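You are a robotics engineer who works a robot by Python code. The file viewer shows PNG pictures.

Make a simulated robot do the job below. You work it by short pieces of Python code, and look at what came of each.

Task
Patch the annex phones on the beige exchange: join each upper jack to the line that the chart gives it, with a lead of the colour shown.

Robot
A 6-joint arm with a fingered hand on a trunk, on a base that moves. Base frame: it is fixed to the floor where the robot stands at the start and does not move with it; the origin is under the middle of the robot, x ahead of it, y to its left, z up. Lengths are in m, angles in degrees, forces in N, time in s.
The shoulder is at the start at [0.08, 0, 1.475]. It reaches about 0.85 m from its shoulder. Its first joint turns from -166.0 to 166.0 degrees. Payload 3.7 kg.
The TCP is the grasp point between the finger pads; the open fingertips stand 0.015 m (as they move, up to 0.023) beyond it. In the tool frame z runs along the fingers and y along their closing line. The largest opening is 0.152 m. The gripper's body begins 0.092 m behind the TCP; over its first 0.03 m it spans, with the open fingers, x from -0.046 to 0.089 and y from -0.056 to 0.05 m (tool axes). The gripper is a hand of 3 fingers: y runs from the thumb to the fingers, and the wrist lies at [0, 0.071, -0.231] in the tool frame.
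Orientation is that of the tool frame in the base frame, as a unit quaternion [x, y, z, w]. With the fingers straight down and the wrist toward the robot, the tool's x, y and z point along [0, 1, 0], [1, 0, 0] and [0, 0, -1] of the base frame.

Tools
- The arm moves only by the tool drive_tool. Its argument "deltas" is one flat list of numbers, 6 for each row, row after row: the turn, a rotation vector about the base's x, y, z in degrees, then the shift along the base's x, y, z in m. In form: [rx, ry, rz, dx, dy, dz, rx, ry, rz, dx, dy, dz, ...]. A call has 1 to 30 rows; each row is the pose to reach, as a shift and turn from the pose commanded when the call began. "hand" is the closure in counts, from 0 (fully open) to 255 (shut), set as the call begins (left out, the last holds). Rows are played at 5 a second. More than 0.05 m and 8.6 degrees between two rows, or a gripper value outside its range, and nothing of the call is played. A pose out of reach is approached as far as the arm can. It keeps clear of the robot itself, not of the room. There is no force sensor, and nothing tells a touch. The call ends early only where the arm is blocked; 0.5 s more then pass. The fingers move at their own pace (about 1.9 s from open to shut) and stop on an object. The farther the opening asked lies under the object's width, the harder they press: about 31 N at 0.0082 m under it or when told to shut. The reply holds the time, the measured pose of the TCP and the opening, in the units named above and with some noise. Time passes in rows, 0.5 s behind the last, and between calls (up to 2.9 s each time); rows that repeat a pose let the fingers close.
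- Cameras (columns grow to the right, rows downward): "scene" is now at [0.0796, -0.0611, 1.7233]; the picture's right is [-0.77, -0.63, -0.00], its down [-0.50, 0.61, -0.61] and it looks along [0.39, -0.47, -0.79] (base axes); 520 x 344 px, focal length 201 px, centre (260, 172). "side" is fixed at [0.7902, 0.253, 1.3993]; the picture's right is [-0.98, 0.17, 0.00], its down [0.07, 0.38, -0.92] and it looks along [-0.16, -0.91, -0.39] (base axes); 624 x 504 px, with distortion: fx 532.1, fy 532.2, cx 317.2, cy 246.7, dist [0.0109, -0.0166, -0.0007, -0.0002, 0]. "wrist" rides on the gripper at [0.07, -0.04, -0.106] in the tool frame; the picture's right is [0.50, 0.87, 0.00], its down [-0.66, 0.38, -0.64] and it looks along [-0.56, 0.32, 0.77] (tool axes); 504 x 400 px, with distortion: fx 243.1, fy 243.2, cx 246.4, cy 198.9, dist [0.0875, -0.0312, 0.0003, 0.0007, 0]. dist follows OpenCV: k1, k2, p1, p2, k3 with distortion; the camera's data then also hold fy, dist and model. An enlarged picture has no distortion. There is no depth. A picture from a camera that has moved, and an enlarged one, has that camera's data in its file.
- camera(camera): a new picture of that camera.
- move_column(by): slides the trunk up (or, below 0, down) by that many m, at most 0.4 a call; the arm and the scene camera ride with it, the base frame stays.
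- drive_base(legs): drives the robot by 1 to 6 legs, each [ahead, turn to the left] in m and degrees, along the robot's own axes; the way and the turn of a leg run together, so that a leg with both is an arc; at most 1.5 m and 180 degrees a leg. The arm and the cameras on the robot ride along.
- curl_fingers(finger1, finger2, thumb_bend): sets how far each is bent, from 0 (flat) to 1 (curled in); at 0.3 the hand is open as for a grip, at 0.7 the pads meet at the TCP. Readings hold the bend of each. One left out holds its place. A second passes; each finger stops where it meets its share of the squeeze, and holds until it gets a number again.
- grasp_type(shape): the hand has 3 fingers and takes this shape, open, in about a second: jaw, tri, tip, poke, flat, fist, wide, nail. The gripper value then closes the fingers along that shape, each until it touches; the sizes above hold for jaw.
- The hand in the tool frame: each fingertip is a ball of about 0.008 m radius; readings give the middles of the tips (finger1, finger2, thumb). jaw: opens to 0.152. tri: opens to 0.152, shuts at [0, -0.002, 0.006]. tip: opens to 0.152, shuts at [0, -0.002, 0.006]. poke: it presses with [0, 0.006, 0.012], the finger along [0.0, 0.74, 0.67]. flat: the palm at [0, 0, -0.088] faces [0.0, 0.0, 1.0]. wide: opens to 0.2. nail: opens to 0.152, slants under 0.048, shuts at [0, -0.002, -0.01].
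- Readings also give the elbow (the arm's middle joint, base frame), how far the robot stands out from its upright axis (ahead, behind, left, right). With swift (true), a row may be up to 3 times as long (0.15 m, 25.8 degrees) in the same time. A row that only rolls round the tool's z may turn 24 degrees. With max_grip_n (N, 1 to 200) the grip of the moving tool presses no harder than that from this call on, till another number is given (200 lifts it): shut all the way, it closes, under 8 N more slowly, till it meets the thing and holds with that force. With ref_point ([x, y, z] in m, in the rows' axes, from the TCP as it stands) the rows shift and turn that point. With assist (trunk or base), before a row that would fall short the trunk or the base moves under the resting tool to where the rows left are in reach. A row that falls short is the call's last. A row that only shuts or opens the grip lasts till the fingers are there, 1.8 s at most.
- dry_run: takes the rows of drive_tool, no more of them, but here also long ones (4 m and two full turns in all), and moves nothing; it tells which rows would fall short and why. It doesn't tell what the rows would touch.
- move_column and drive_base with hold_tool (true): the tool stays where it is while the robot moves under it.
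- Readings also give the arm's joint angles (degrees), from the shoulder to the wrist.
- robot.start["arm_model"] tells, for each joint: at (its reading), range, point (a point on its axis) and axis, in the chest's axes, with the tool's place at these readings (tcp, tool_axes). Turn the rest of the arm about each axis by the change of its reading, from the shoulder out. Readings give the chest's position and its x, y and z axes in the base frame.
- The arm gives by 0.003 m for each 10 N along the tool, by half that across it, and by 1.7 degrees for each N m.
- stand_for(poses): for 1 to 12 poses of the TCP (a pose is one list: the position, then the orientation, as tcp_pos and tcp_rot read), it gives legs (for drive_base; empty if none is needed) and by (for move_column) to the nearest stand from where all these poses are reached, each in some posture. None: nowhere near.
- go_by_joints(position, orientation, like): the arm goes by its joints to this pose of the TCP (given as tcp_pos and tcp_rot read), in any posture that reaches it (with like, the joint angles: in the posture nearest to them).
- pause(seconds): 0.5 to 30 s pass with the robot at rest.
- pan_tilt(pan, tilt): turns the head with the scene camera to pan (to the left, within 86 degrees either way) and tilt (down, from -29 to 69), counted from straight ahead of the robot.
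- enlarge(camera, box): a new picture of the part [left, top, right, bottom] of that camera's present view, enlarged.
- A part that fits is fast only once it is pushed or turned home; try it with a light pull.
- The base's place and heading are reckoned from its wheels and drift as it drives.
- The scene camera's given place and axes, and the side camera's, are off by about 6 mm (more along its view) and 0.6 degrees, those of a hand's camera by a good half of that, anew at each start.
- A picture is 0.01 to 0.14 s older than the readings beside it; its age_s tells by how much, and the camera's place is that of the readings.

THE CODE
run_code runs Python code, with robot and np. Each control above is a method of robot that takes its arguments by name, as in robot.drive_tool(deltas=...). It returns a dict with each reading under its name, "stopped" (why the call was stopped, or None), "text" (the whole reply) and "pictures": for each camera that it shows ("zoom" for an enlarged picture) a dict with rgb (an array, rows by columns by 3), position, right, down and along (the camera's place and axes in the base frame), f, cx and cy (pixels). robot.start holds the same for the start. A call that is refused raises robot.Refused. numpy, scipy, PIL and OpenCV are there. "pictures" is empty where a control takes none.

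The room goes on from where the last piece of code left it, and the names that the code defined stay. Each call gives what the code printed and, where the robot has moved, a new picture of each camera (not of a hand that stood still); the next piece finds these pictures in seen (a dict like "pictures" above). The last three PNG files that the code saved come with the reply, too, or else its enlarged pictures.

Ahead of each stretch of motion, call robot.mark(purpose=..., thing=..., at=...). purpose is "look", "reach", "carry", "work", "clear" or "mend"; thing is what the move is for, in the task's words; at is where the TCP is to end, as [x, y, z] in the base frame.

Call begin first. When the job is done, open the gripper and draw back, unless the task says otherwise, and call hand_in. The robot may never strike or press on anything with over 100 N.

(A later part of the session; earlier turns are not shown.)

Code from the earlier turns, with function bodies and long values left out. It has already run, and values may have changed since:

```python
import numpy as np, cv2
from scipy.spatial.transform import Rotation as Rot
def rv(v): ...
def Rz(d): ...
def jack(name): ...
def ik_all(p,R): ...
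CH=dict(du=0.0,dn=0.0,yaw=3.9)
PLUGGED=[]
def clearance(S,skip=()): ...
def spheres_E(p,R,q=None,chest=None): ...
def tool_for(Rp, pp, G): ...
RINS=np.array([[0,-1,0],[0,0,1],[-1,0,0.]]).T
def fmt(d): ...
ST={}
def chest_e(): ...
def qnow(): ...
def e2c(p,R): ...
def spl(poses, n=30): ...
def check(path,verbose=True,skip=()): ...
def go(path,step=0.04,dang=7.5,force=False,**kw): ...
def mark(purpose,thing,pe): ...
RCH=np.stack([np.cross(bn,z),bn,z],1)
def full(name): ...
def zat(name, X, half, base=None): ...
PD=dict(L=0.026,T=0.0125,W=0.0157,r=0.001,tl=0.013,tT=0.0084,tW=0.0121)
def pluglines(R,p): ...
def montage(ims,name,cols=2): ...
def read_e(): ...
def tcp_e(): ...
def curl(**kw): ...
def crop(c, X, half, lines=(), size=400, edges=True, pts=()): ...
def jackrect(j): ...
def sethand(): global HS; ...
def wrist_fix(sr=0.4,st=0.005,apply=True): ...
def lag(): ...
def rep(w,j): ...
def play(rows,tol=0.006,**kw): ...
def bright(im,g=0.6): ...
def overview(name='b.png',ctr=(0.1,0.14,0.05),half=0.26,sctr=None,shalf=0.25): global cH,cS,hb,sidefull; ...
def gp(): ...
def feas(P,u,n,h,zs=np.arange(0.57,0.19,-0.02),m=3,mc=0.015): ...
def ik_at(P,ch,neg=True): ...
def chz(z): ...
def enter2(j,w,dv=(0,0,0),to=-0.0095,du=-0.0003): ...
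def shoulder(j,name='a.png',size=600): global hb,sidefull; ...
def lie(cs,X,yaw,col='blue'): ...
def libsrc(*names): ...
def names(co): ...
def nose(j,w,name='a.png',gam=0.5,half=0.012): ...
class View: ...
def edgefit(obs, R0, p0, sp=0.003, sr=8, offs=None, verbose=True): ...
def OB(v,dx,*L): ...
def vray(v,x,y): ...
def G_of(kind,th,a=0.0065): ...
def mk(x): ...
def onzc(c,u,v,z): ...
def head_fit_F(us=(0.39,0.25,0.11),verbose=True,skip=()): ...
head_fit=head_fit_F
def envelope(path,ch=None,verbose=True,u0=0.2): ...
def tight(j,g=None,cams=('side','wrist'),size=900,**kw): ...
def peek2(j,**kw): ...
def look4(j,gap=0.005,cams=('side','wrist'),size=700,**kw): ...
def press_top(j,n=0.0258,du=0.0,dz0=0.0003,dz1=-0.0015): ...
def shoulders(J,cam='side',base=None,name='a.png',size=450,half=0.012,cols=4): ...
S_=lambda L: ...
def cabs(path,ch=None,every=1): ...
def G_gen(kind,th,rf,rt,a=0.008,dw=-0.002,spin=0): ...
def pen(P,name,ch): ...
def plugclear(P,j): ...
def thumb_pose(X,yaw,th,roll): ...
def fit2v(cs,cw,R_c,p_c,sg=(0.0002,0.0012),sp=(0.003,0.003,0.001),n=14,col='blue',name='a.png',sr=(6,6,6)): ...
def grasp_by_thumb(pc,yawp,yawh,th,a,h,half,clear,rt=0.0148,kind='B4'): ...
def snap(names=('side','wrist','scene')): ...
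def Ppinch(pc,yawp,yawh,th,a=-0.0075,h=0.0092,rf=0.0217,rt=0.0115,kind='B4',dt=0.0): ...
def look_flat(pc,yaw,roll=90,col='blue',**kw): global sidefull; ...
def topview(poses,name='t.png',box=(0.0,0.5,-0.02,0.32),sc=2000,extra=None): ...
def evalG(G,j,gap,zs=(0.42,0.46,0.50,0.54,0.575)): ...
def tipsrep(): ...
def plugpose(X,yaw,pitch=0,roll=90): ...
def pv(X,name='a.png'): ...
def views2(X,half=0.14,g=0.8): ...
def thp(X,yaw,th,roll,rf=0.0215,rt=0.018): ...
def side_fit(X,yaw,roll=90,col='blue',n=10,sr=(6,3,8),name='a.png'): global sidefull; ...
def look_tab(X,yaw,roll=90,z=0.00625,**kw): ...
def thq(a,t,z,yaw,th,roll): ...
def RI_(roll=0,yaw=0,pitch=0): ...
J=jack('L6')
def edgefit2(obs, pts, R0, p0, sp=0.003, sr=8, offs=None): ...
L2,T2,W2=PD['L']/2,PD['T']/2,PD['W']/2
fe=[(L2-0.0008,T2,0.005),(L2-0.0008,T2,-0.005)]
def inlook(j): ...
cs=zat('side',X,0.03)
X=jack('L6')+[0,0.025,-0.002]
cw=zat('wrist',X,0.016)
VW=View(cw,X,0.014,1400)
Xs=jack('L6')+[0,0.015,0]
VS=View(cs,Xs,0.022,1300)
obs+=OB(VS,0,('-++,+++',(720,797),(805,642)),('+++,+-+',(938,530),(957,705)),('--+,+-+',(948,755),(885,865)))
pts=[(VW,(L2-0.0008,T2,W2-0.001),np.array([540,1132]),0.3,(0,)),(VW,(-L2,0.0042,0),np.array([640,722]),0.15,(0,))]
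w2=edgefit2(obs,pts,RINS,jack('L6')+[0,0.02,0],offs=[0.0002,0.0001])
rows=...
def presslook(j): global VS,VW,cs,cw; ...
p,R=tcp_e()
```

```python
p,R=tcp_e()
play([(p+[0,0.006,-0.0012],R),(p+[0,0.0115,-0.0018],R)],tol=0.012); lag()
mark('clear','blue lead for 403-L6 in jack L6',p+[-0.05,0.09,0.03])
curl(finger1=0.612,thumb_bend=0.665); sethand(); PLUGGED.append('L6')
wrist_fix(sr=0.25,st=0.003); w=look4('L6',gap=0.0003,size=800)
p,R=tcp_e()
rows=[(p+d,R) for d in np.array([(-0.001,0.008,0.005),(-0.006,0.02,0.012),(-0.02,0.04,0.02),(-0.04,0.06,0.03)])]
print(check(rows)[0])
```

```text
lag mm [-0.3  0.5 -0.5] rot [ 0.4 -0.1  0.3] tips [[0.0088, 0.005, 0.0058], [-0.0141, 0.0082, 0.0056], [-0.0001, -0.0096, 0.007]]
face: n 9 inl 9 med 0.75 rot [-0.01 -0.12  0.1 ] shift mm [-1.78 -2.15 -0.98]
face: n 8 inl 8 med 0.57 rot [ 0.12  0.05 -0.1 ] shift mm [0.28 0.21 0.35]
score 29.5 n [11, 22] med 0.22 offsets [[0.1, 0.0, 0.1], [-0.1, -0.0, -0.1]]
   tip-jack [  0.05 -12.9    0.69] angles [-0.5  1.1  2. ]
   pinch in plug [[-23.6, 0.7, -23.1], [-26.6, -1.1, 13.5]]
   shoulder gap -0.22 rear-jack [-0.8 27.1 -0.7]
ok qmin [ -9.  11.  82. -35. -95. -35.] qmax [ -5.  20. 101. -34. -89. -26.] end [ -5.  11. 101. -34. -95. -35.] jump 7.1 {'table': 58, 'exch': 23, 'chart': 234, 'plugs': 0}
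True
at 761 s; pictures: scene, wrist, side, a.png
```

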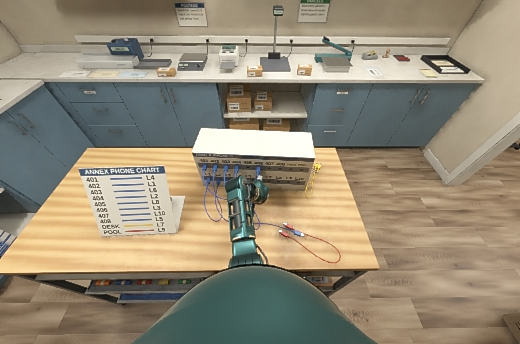

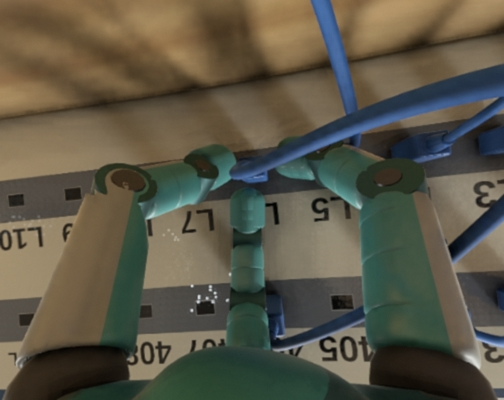

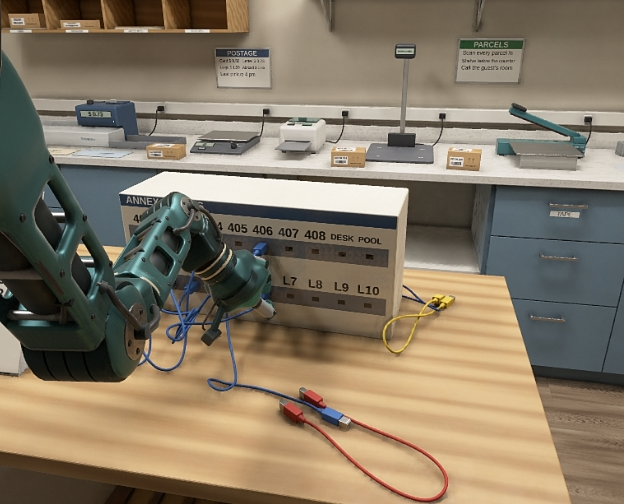

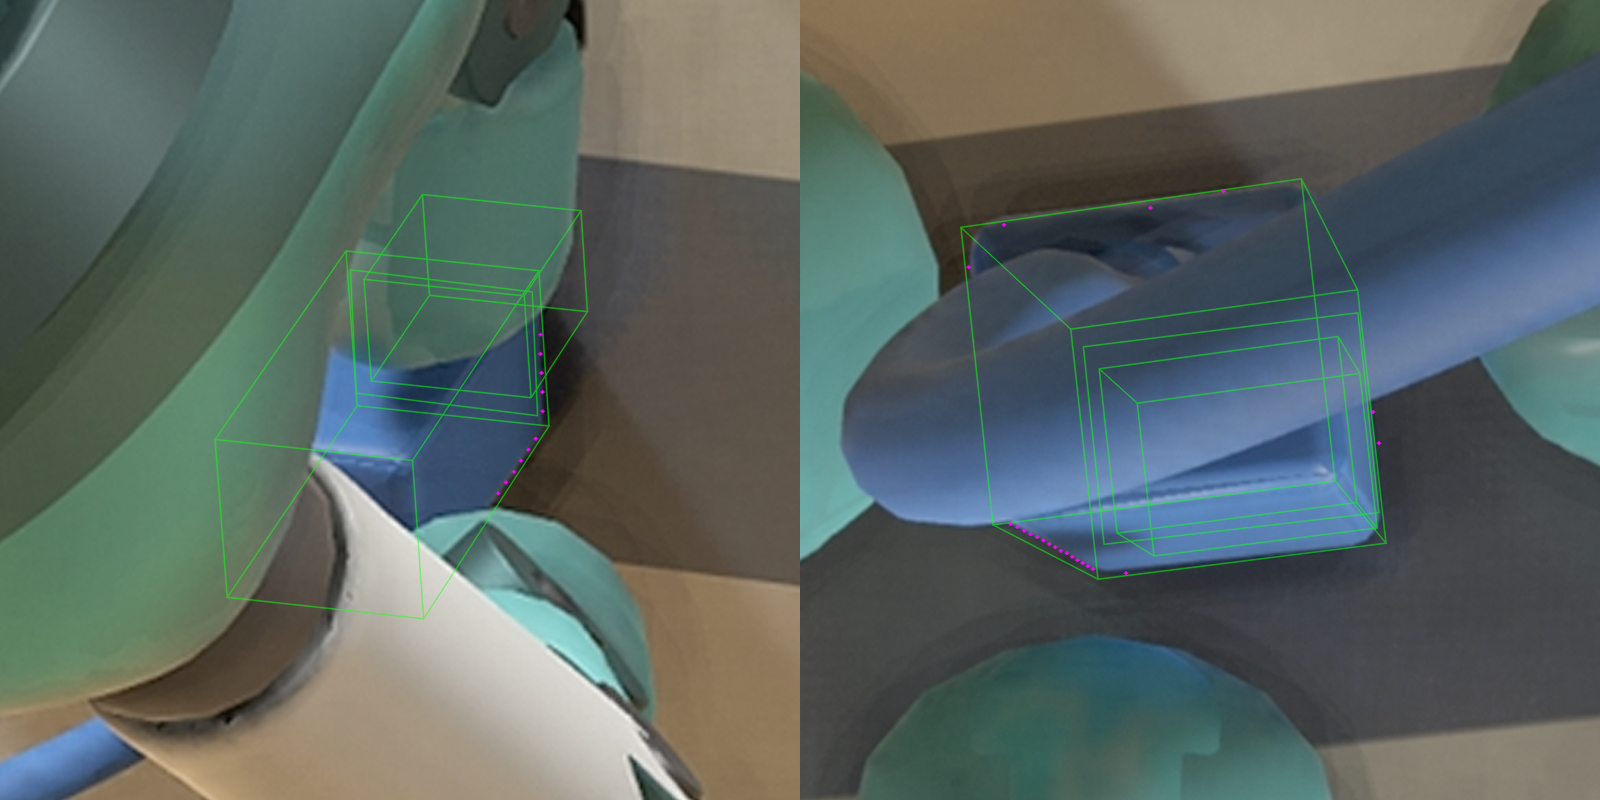

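```python
p,R=tcp_e()
rows=[(p+d,R) for d in np.array([(-0.002,0.006,0.007),(-0.008,0.016,0.019),(-0.02,0.034,0.036),(-0.04,0.058,0.058),(-0.06,0.08,0.085)])]
print([plugclear(P,'406')[0] for P in rows],[plugclear(P,'L6')[0] for P in rows])
print(check(rows)[0])
play(rows[:3]); lag()
snap(('wrist',))
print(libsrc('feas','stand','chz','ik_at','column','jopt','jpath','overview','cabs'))
```

```text
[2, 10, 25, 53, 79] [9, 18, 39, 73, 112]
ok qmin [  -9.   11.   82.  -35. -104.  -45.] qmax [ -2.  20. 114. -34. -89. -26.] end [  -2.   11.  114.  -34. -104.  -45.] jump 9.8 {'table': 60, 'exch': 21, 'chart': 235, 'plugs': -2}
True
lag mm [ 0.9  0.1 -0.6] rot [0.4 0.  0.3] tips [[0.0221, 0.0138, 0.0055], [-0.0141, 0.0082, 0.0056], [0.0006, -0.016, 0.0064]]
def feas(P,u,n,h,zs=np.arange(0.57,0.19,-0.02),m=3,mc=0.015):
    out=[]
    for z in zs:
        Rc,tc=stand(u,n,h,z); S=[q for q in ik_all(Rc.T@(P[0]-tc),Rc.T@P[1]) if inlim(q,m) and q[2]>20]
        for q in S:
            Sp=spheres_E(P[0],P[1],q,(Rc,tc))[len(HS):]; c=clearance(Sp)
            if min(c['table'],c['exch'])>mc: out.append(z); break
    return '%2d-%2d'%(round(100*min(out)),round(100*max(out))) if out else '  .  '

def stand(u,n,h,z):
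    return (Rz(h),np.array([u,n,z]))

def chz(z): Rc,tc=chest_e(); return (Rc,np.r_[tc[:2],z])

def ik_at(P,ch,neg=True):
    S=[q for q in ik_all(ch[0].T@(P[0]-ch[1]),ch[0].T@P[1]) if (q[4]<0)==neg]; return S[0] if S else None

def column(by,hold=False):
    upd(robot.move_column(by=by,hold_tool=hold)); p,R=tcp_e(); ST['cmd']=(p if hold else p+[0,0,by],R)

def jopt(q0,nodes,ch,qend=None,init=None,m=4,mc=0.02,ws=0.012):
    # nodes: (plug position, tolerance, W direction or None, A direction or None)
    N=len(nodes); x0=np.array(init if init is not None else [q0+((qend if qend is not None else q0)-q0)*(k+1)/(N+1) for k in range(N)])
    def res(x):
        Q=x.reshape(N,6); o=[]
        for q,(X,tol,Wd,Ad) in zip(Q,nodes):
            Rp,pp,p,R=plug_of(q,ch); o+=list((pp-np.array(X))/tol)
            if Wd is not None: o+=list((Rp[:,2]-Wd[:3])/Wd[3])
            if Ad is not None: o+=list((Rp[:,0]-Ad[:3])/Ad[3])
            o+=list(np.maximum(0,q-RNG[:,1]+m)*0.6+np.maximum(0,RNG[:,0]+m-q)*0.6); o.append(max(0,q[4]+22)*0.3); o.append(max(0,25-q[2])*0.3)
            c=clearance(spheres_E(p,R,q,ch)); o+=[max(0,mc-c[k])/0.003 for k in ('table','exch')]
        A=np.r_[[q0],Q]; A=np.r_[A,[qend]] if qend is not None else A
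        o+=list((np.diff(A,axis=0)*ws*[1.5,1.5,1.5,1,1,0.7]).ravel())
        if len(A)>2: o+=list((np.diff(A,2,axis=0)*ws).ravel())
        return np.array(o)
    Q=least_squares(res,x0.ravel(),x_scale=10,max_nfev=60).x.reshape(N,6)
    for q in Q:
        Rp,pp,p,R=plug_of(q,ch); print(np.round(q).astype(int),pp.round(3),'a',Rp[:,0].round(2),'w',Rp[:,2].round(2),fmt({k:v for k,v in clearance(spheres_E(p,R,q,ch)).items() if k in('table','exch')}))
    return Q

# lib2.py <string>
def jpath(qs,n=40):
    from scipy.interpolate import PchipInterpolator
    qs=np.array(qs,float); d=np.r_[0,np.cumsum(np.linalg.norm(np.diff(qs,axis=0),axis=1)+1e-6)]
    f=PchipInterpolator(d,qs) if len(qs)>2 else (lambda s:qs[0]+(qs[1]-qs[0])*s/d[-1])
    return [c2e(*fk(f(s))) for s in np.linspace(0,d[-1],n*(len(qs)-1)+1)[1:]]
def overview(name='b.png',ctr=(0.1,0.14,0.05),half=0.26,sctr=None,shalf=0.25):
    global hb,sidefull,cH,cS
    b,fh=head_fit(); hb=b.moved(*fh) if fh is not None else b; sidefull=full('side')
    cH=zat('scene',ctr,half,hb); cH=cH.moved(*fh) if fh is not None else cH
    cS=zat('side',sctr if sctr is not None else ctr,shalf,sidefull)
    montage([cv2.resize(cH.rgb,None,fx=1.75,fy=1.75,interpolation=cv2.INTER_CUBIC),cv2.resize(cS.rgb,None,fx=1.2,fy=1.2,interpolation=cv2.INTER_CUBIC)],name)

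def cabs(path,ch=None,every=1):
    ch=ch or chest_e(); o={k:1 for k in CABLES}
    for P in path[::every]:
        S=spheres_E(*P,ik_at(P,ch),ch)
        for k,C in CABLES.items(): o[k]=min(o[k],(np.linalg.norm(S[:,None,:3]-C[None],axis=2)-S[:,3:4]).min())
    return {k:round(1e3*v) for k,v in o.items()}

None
at 763 s; pictures: scene, wrist, side, wrist.png
```

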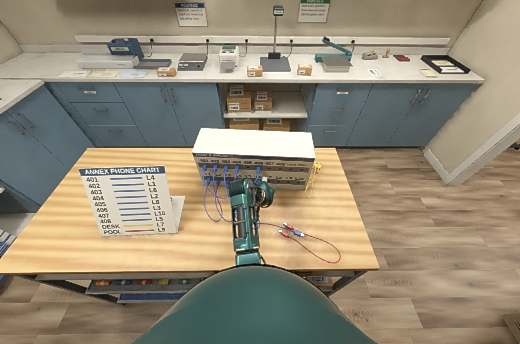

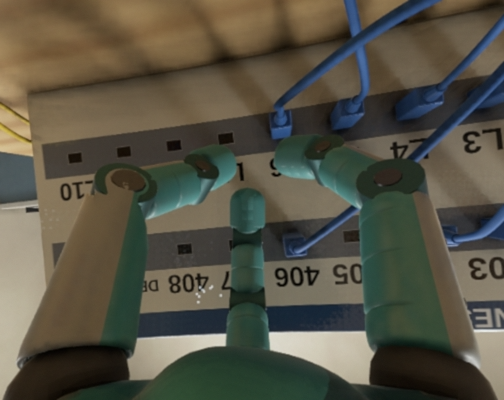

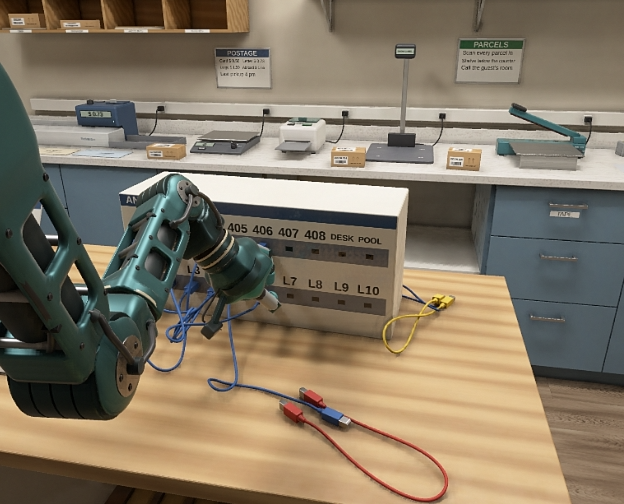

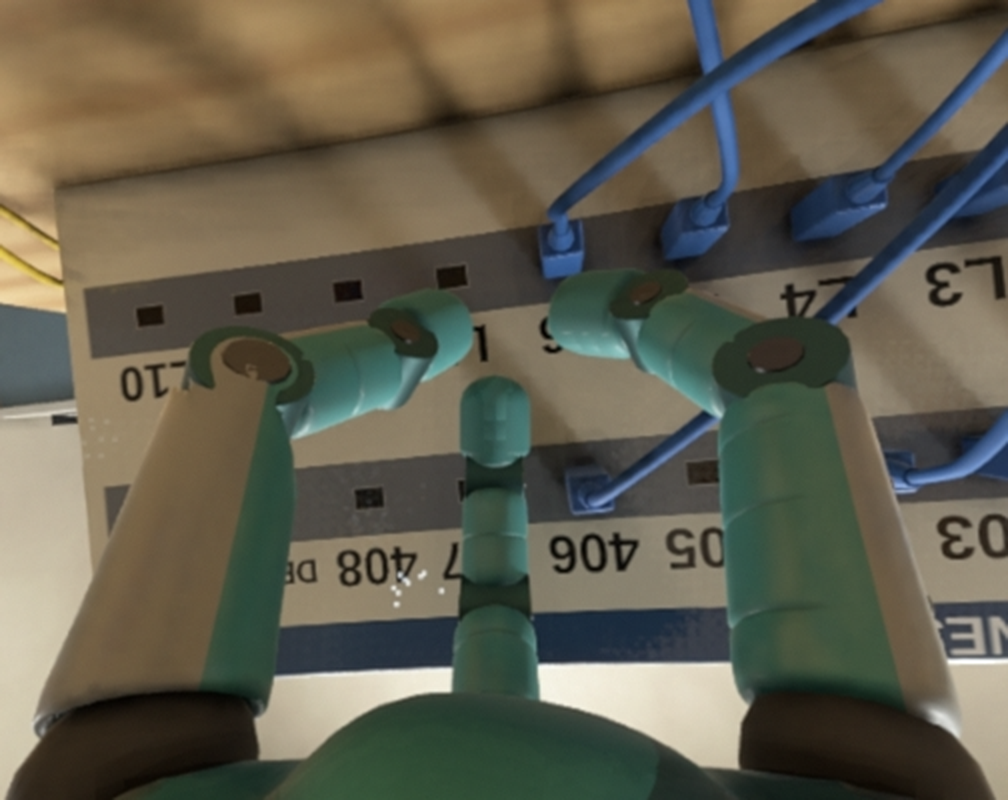

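```python
RTOP=tcp_e()[1].copy(); print(RTOP.round(3))
def Ptop(j,n=0.026,R=None):
    R=RTOP if R is None else R; return (jack(j)+[0,n,0]-R@np.array([0.0052,-0.0015,0.0066]),R)
for (u,n,h) in [(-0.521,0.007,4),(-0.52,0.12,0),(-0.53,0.22,-5),(-0.53,0.32,-10),(-0.50,0.45,-30),(-0.42,0.55,-45),(-0.3,0.62,-70)]:
    print((u,n,h),{j:feas(Ptop(j),u,n,h) for j in ('405','407','408','DESK','L7','L8','L9')})
print(CH); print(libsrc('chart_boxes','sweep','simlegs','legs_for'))
```

```text
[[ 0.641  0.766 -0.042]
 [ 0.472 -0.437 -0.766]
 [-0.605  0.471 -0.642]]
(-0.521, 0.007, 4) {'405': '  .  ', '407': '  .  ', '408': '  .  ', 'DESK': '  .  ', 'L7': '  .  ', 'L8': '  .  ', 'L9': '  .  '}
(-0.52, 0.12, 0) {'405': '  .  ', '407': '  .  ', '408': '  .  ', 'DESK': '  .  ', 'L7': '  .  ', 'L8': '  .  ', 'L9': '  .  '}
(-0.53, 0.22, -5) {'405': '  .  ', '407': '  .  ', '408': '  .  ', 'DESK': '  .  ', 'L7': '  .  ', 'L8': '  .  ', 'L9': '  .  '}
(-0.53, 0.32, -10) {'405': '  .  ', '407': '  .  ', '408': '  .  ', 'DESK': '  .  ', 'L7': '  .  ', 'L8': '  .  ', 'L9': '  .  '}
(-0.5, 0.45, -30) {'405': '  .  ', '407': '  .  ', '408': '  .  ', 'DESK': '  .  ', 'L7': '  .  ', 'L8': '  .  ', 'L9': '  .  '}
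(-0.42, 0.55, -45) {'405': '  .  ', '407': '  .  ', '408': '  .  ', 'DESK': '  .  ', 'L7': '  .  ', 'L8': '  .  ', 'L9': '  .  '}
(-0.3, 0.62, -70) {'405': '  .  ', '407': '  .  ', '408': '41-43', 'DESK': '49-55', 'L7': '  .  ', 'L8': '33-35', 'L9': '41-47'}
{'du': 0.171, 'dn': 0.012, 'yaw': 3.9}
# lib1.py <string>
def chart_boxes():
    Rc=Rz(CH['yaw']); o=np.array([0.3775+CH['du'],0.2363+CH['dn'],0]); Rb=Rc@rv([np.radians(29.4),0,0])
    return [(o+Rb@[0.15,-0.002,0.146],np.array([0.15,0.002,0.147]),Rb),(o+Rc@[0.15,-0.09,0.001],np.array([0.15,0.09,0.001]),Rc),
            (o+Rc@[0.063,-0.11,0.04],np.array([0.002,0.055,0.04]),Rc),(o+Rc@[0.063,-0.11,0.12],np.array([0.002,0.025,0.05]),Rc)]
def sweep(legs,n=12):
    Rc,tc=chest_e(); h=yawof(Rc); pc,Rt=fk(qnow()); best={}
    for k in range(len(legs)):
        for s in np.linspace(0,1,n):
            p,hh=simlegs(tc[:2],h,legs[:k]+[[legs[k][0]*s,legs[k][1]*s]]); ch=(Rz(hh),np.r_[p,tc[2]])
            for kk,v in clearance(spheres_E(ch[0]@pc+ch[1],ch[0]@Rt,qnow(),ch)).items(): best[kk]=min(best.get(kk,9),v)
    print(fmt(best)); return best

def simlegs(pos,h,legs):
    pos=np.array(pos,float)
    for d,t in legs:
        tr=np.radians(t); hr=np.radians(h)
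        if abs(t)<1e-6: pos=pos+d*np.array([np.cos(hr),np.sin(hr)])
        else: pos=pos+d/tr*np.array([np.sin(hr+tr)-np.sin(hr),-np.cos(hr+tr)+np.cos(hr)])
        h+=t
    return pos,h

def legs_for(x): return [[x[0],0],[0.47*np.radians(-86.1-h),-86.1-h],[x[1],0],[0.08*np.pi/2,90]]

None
at 763 s; pictures: none, as the robot has not moved
```

```python
def Pj(j,kind,att,th,n=0.026):
    G=G_gen(kind,th,0.0195,0.0095,a=0,dw=0); return tool_for(RINS if att=='side' else Rz(-90),jack(j)+[0,n,0],G)
zs=np.arange(0.57,0.19,-0.02)
for (u,n,h) in [(-0.521,0.007,4),(-0.53,0.2,0),(-0.53,0.35,-10),(-0.47,0.5,-35),(0.192,0.675,-86.8)]:
    print((u,n,h))
    for kind,att,th in [('B4','side',47),('B3','side',47),('B4','top',47),('B4','top',56),('B3','top',47),('B3','top',56)]:
        print('  ',kind,att,th,' '.join(j+':'+feas(Pj(j,kind,att,th),u,n,h) for j in ('405','407','408','DESK','POOL','L7','L8','L9','L10')))
```

```text
(-0.521, 0.007, 4)
   B4 side 47 405:27-47 407:35-57 408:37-57 DESK:37-57 POOL:35-57 L7:39-49 L8:41-55 L9:41-57 L10:39-57
   B3 side 47 405:31-39 407:39-51 408:41-55 DESK:41-57 POOL:37-57 L7:  .   L8:  .   L9:  .   L10:  .  
   B4 top 47 405:  .   407:  .   408:  .   DESK:  .   POOL:  .   L7:  .   L8:  .   L9:  .   L10:53-53
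   B4 top 56 405:  .   407:  .   408:  .   DESK:  .   POOL:  .   L7:  .   L8:  .   L9:  .   L10:  .  
   B3 top 47 405:  .   407:33-39 408:21-57 DESK:35-57 POOL:43-57 L7:23-29 L8:21-49 L9:25-57 L10:33-57
   B3 top 56 405:  .   407:  .   408:21-53 DESK:31-57 POOL:39-57 L7:  .   L8:21-43 L9:21-53 L10:31-57
(-0.53, 0.2, 0)
   B4 side 47 405:29-49 407:37-57 408:37-57 DESK:37-57 POOL:37-57 L7:41-51 L8:43-55 L9:41-57 L10:39-57
   B3 side 47 405:31-41 407:39-53 408:41-55 DESK:41-57 POOL:37-57 L7:  .   L8:  .   L9:  .   L10:  .  
   B4 top 47 405:  .   407:  .   408:  .   DESK:  .   POOL:  .   L7:  .   L8:  .   L9:  .   L10:53-55
   B4 top 56 405:  .   407:  .   408:  .   DESK:  .   POOL:  .   L7:  .   L8:  .   L9:  .   L10:51-53
   B3 top 47 405:  .   407:25-47 408:21-57 DESK:33-57 POOL:39-57 L7:21-37 L8:21-51 L9:23-57 L10:31-57
   B3 top 56 405:  .   407:21-45 408:21-57 DESK:27-57 POOL:35-57 L7:21-35 L8:21-49 L9:27-57 L10:33-57
(-0.53, 0.35, -10)
   B4 side 47 405:23-43 407:35-57 408:37-57 DESK:37-57 POOL:37-57 L7:39-49 L8:41-53 L9:41-57 L10:39-57
   B3 side 47 405:29-37 407:37-49 408:39-53 DESK:41-55 POOL:39-57 L7:  .   L8:  .   L9:  .   L10:  .  
   B4 top 47 405:  .   407:  .   408:  .   DESK:  .   POOL:57-57 L7:  .   L8:  .   L9:  .   L10:47-49
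   B4 top 56 405:  .   407:  .   408:  .   DESK:  .   POOL:55-57 L7:  .   L8:  .   L9:37-37 L10:47-49
   B3 top 47 405:  .   407:  .   408:21-53 DESK:21-57 POOL:33-57 L7:  .   L8:21-45 L9:21-55 L10:25-57
   B3 top 56 405:  .   407:  .   408:21-53 DESK:21-57 POOL:29-57 L7:  .   L8:21-45 L9:23-53 L10:29-57
(-0.47, 0.5, -35)
   B4 side 47 405:23-43 407:33-55 408:37-57 DESK:37-57 POOL:37-57 L7:37-45 L8:39-51 L9:41-53 L10:41-57
   B3 side 47 405:27-35 407:35-47 408:39-53 DESK:41-55 POOL:41-57 L7:  .   L8:  .   L9:  .   L10:  .  
   B4 top 47 405:  .   407:  .   408:  .   DESK:  .   POOL:53-57 L7:  .   L8:  .   L9:33-33 L10:43-49
   B4 top 56 405:  .   407:  .   408:  .   DESK:43-47 POOL:51-57 L7:  .   L8:  .   L9:35-37 L10:41-49
   B3 top 47 405:  .   407:  .   408:21-53 DESK:21-57 POOL:29-57 L7:  .   L8:21-43 L9:21-53 L10:21-57
   B3 top 56 405:  .   407:  .   408:21-53 DESK:21-57 POOL:25-57 L7:  .   L8:21-45 L9:21-53 L10:29-57
(0.192, 0.675, -86.8)
   B4 side 47 405:35-57 407:33-55 408:35-51 DESK:37-47 POOL:37-41 L7:37-45 L8:35-43 L9:31-39 L10:29-33
   B3 side 47 405:37-51 407:35-47 408:33-45 DESK:31-39 POOL:27-33 L7:  .   L8:  .   L9:  .   L10:  .  
   B4 top 47 405:51-57 407:49-57 408:47-57 DESK:45-57 POOL:43-57 L7:39-57 L8:37-57 L9:37-57 L10:33-57
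   B4 top 56 405:45-57 407:43-57 408:41-57 DESK:39-57 POOL:39-57 L7:37-57 L8:37-57 L9:35-57 L10:35-57
   B3 top 47 405:47-57 407:49-57 408:51-57 DESK:51-57 POOL:51-57 L7:41-57 L8:41-57 L9:41-57 L10:43-57
   B3 top 56 405:41-57 407:43-57 408:45-57 DESK:45-57 POOL:45-57 L7:35-57 L8:35-57 L9:37-57 L10:37-57
at 763 s; pictures: none, as the robot has not moved
```

```python
b,fh=head_fit(); hb=b.moved(*fh)
shoulders(['401','402','403','404','L1','L2','L3','L4'],cam='scene',base=hb,name='a.png')
f=wrist_fix(sr=0.25,st=0.003)
shoulders(['406','L6','L5','L4','L3','404','403','L2'],cam='wrist',name='b.png')
sidefull=full('side')
shoulders(['401','402','L1','L2','L3','L4','406','L5'],cam='side',base=sidefull,name='c.png')
```

```text
face: n 78 inl 78 med 0.26 rot [-0.08 -0.09  0.15] shift mm [-1.61  6.06  1.51]
face: n 13 inl 11 med 0.49 rot [-0.18 -0.06  0.16] shift mm [-0.37  0.61 -1.45]
at 763 s; pictures: a.png, b.png, c.png
```

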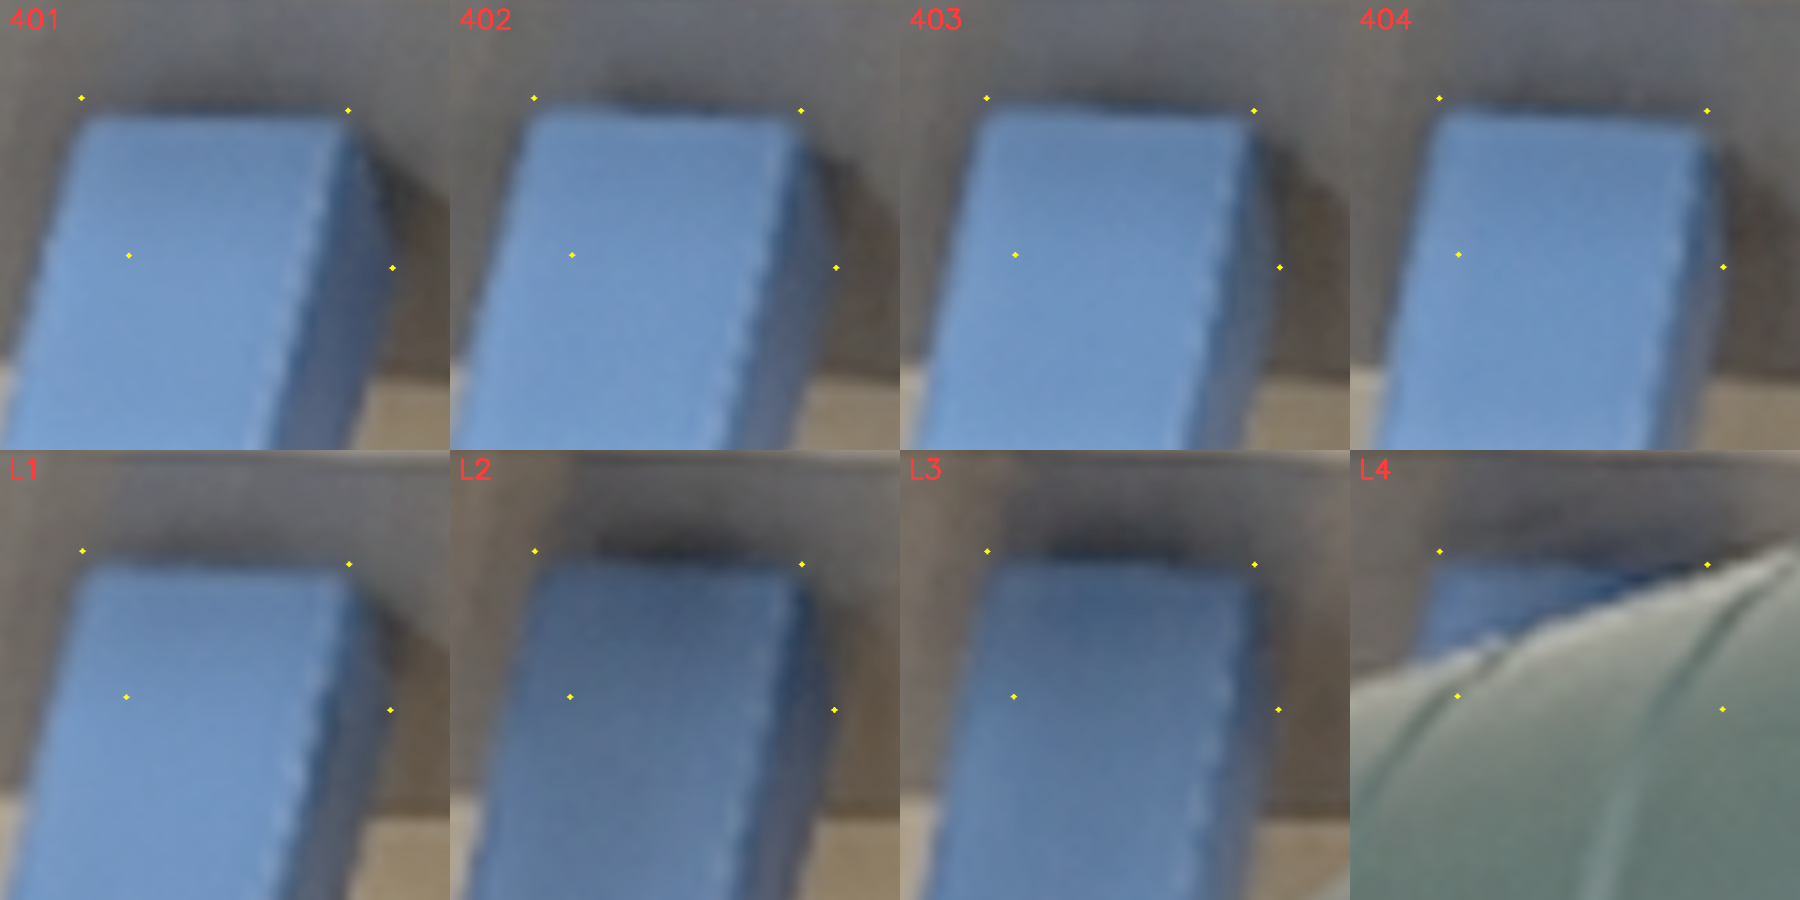

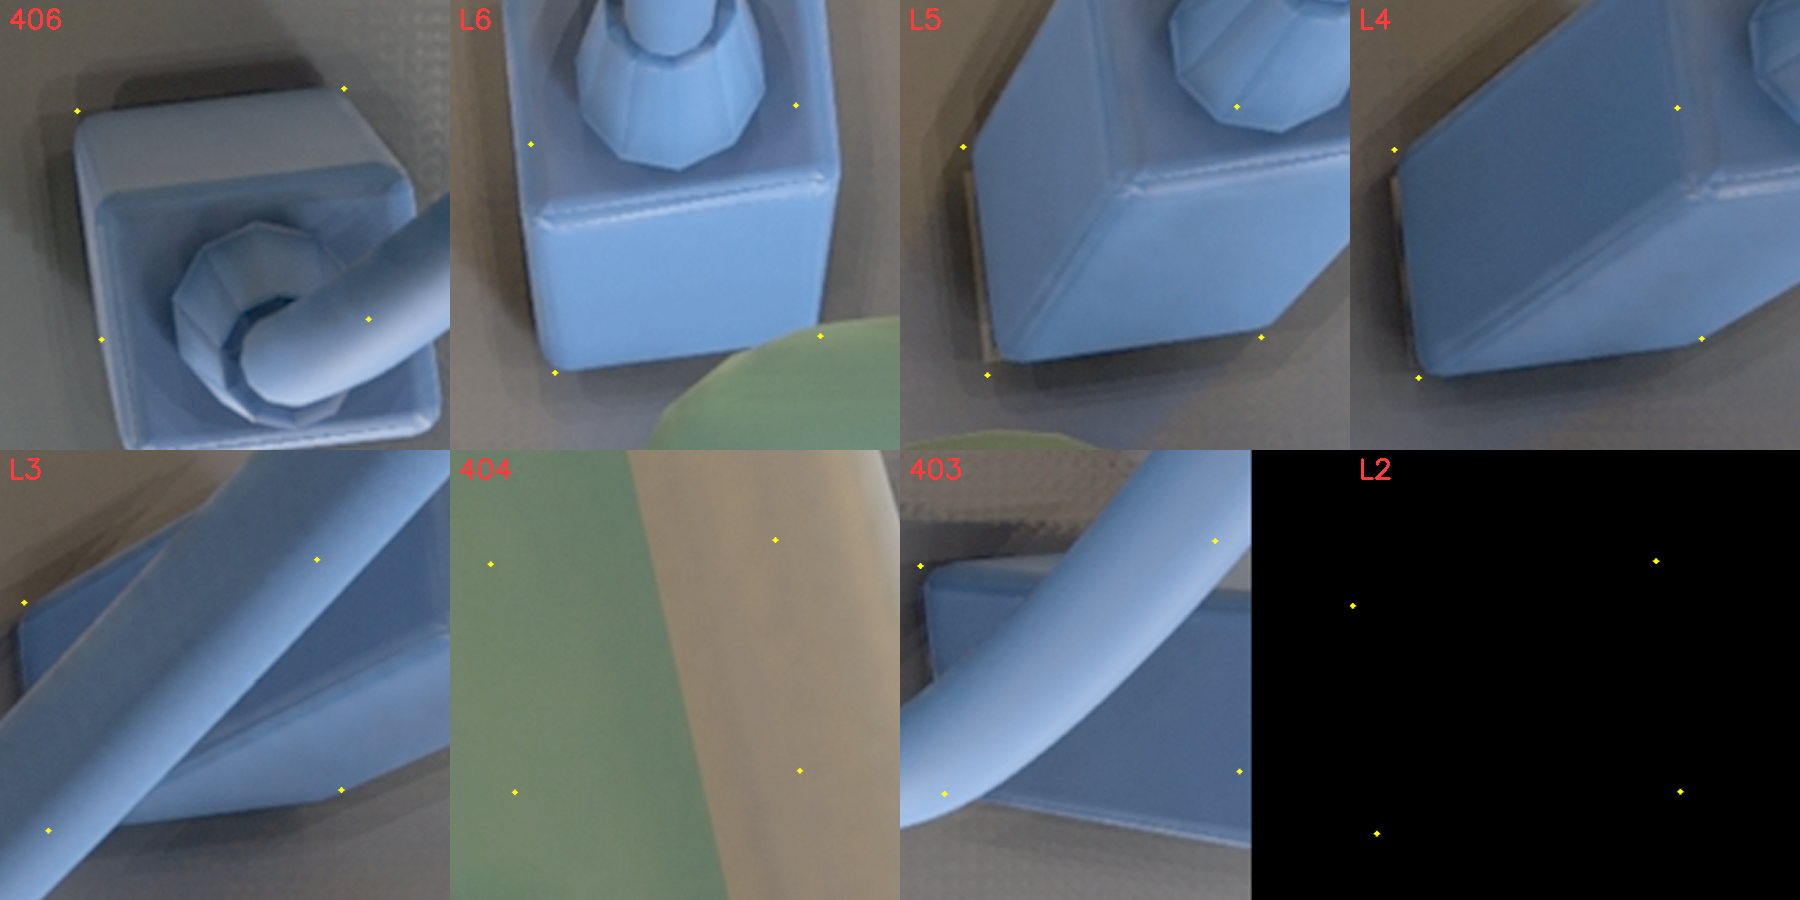

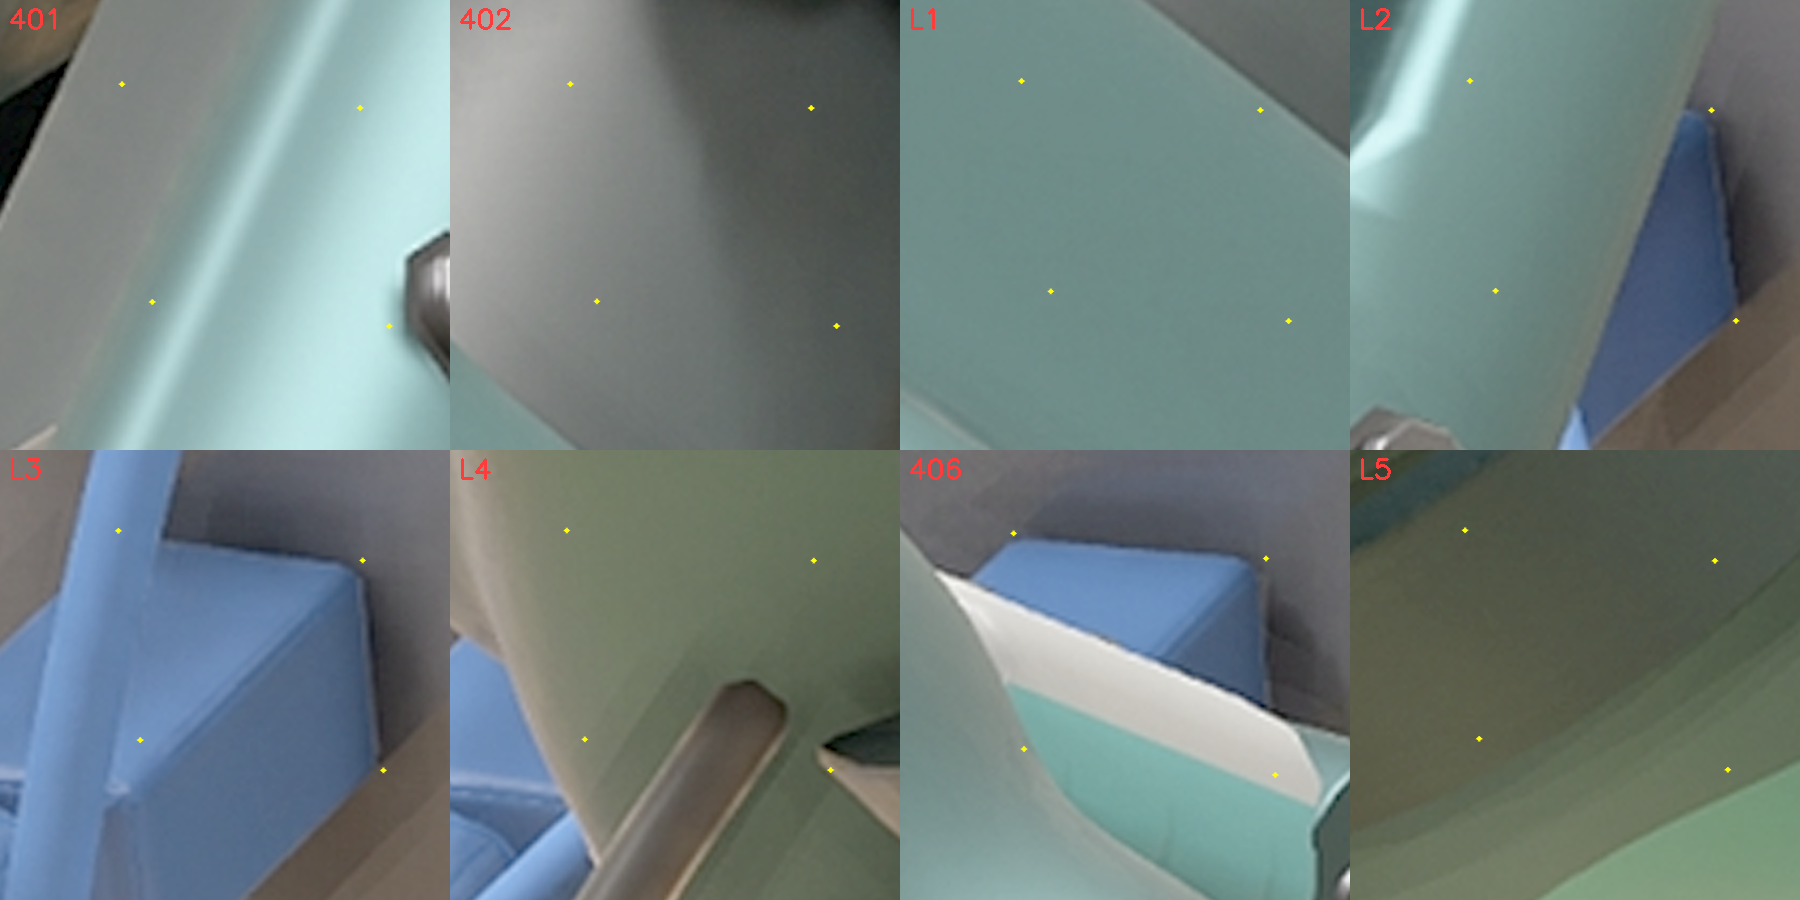

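```python
def sight(P,X,cam,q=None):
    ch=chest_e(); q=ik_at(P,ch) if q is None else q
    if q is None: return None
    S=spheres_E(*P,q,ch); d=X-cam; L=np.linalg.norm(d); d=d/L; s=np.clip((S[:,:3]-cam)@d,0,L)
    return round(1e3*(np.linalg.norm(S[:,:3]-cam-s[:,None]*d,axis=1)-S[:,3]).min())
p,R=tcp_e(); print(p,qnow().round(),hb.t,sidefull.t)
print('RCH',RCH.round(2)); Xg=np.array([0.574,0.169,0.141]); pre=(Xg-0.075*RCH[:,2],RCH); print(ik_at(pre,chest_e()),ik_at((Xg,RCH),chest_e()),ik_all(*e2c(Xg,RCH)))
for d in [(-0.02,0.024,0.022),(-0.04,0.046,0.05),(-0.06,0.03,0.05),(-0.08,0.02,0.06),(0,0.02,0.1),(0,0.02,0.15),(0.05,0.02,0.15),(0.1,0.02,0.15)]:
    P=(p+d,R); q=ik_at(P,chest_e()); print(d,None if q is None else q.round(),sight(P,jack('L5')+[0,0,0.006],hb.t),sight(P,jack('L5')+[-0.007,0,0.006],sidefull.t))
```

```text
[0.2026 0.0719 0.1073] [ -7.  16.  95. -35. -95. -33.] [0.1948 0.5697 0.7948] [-0.0813  0.7886  0.4991]
RCH [[-0.29 -0.06  0.96]
 [ 0.46  0.87  0.19]
 [-0.84  0.49 -0.23]]
[  -7.6279   23.3249   73.5917   50.97    -60.9371 -136.705 ] [ -17.2592   24.5733   67.8614   48.265   -50.7232 -133.3063] [array([ -17.2592,   24.5733,   67.8614, -131.735 ,   50.7232,   46.6937]), array([ -17.2592,   24.5733,   67.8614,   48.265 ,  -50.7232, -133.3063])]
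(-0.02, 0.024, 0.022) [ -5.  12. 105. -35. -99. -38.] -6 -5
(-0.04, 0.046, 0.05) [  -2.   11.  114.  -34. -104.  -45.] -4 0
(-0.06, 0.03, 0.05) [   2.   13.  111.  -33. -101.  -47.] -3 1
(-0.08, 0.02, 0.06) [   5.   15.  110.  -31. -101.  -50.] 8 10
(0, 0.02, 0.1) [  -8.   19.  113.  -38. -113.  -46.] -39 43
(0, 0.02, 0.15) [  -8.   25.  117.  -41. -120.  -53.] -23 74
(0.05, 0.02, 0.15) [ -15.   26.  114.  -45. -122.  -48.] -13 94
(0.1, 0.02, 0.15) [ -22.   29.  110.  -47. -124.  -42.] 5 117
at 763 s; pictures: none, as the robot has not moved
```

```python
p,R=tcp_e(); ch=chest_e()
P1=(p+[-0.008,0.02,0.035],R); q1=ik_at(P1,ch)
# waypoint: tool partly turned toward the chart, above the leads
Rw=rv(Rot.from_matrix(RCH@R.T).as_rotvec()*0.3)@R
for X in [(0.22,0.10,0.24),(0.25,0.10,0.26),(0.28,0.10,0.27)]:
    P=(np.array(X),Rw); q=ik_at(P,ch); print(X,q.round(),sight(P,jack('L5')+[0,0,0.006],hb.t),sight(P,jack('L5')+[-0.007,0,0.006],sidefull.t),fmt(clearance(spheres_E(*P,q,ch))))
PW=(np.array([0.25,0.10,0.26]),Rw)
path=spl([P1,(p+[0.005,0.03,0.095],rv(Rot.from_matrix(Rw@R.T).as_rotvec()*0.35)@R),PW])
print(check(path))
```

```text
(0.22, 0.1, 0.24) [  7.  15. 124.  -8. -99. -72.] -1 16 {'table': 189, 'exch': 83, 'chart': 303, 'plugs': 82}
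(0.25, 0.1, 0.26) [   2.   17.  126.  -12. -104.  -69.] -20 44 {'table': 188, 'exch': 88, 'chart': 274, 'plugs': 98}
(0.28, 0.1, 0.27) [  -4.   19.  126.  -15. -106.  -66.] -42 63 {'table': 188, 'exch': 91, 'chart': 245, 'plugs': 111}
ok qmin [  -7.   14.   96.  -35. -105.  -69.] qmax [  2.  17. 126. -12. -95. -33.] end [   2.   17.  126.  -12. -104.  -69.] jump 0.6 {'table': 89, 'exch': 51, 'chart': 266, 'plugs': 23}
(np.True_, {'table': np.float64(0.08935595708993813), 'exch': np.float64(0.050666238246254526), 'chart': np.float64(0.2663710405814241), 'plugs': np.float64(0.022832956807912072)})
at 763 s; pictures: none, as the robot has not moved
```

```python
mark('reach','annex phone chart (to put it back)',Xg)
go(path); lag()
overview('a.png',ctr=(0.36,0.14,0.05),half=0.24,sctr=(0.3,0.12,0.07),shalf=0.17)
shoulders(['401','402','403','404','406','L6','L5','L4','L3','L2','L1'],cam='side',base=sidefull,name='b.png')
```

```text
ok qmin [  -7.   14.   96.  -35. -105.  -69.] qmax [  2.  17. 126. -12. -95. -33.] end [   2.   17.  126.  -12. -104.  -69.] jump 0.6 {'table': 89, 'exch': 51, 'chart': 266, 'plugs': 23}
lag mm [-1.  -0.1  1.5] rot [0.4 0.2 0.1] tips [[0.0221, 0.0138, 0.0055], [-0.0141, 0.0082, 0.0056], [0.0006, -0.016, 0.0064]]
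face: n 45 inl 45 med 0.21 rot [-0.08 -0.08  0.14] shift mm [-0.87  5.65  1.64]
at 764 s; pictures: scene, wrist, side, a.png, b.png
```

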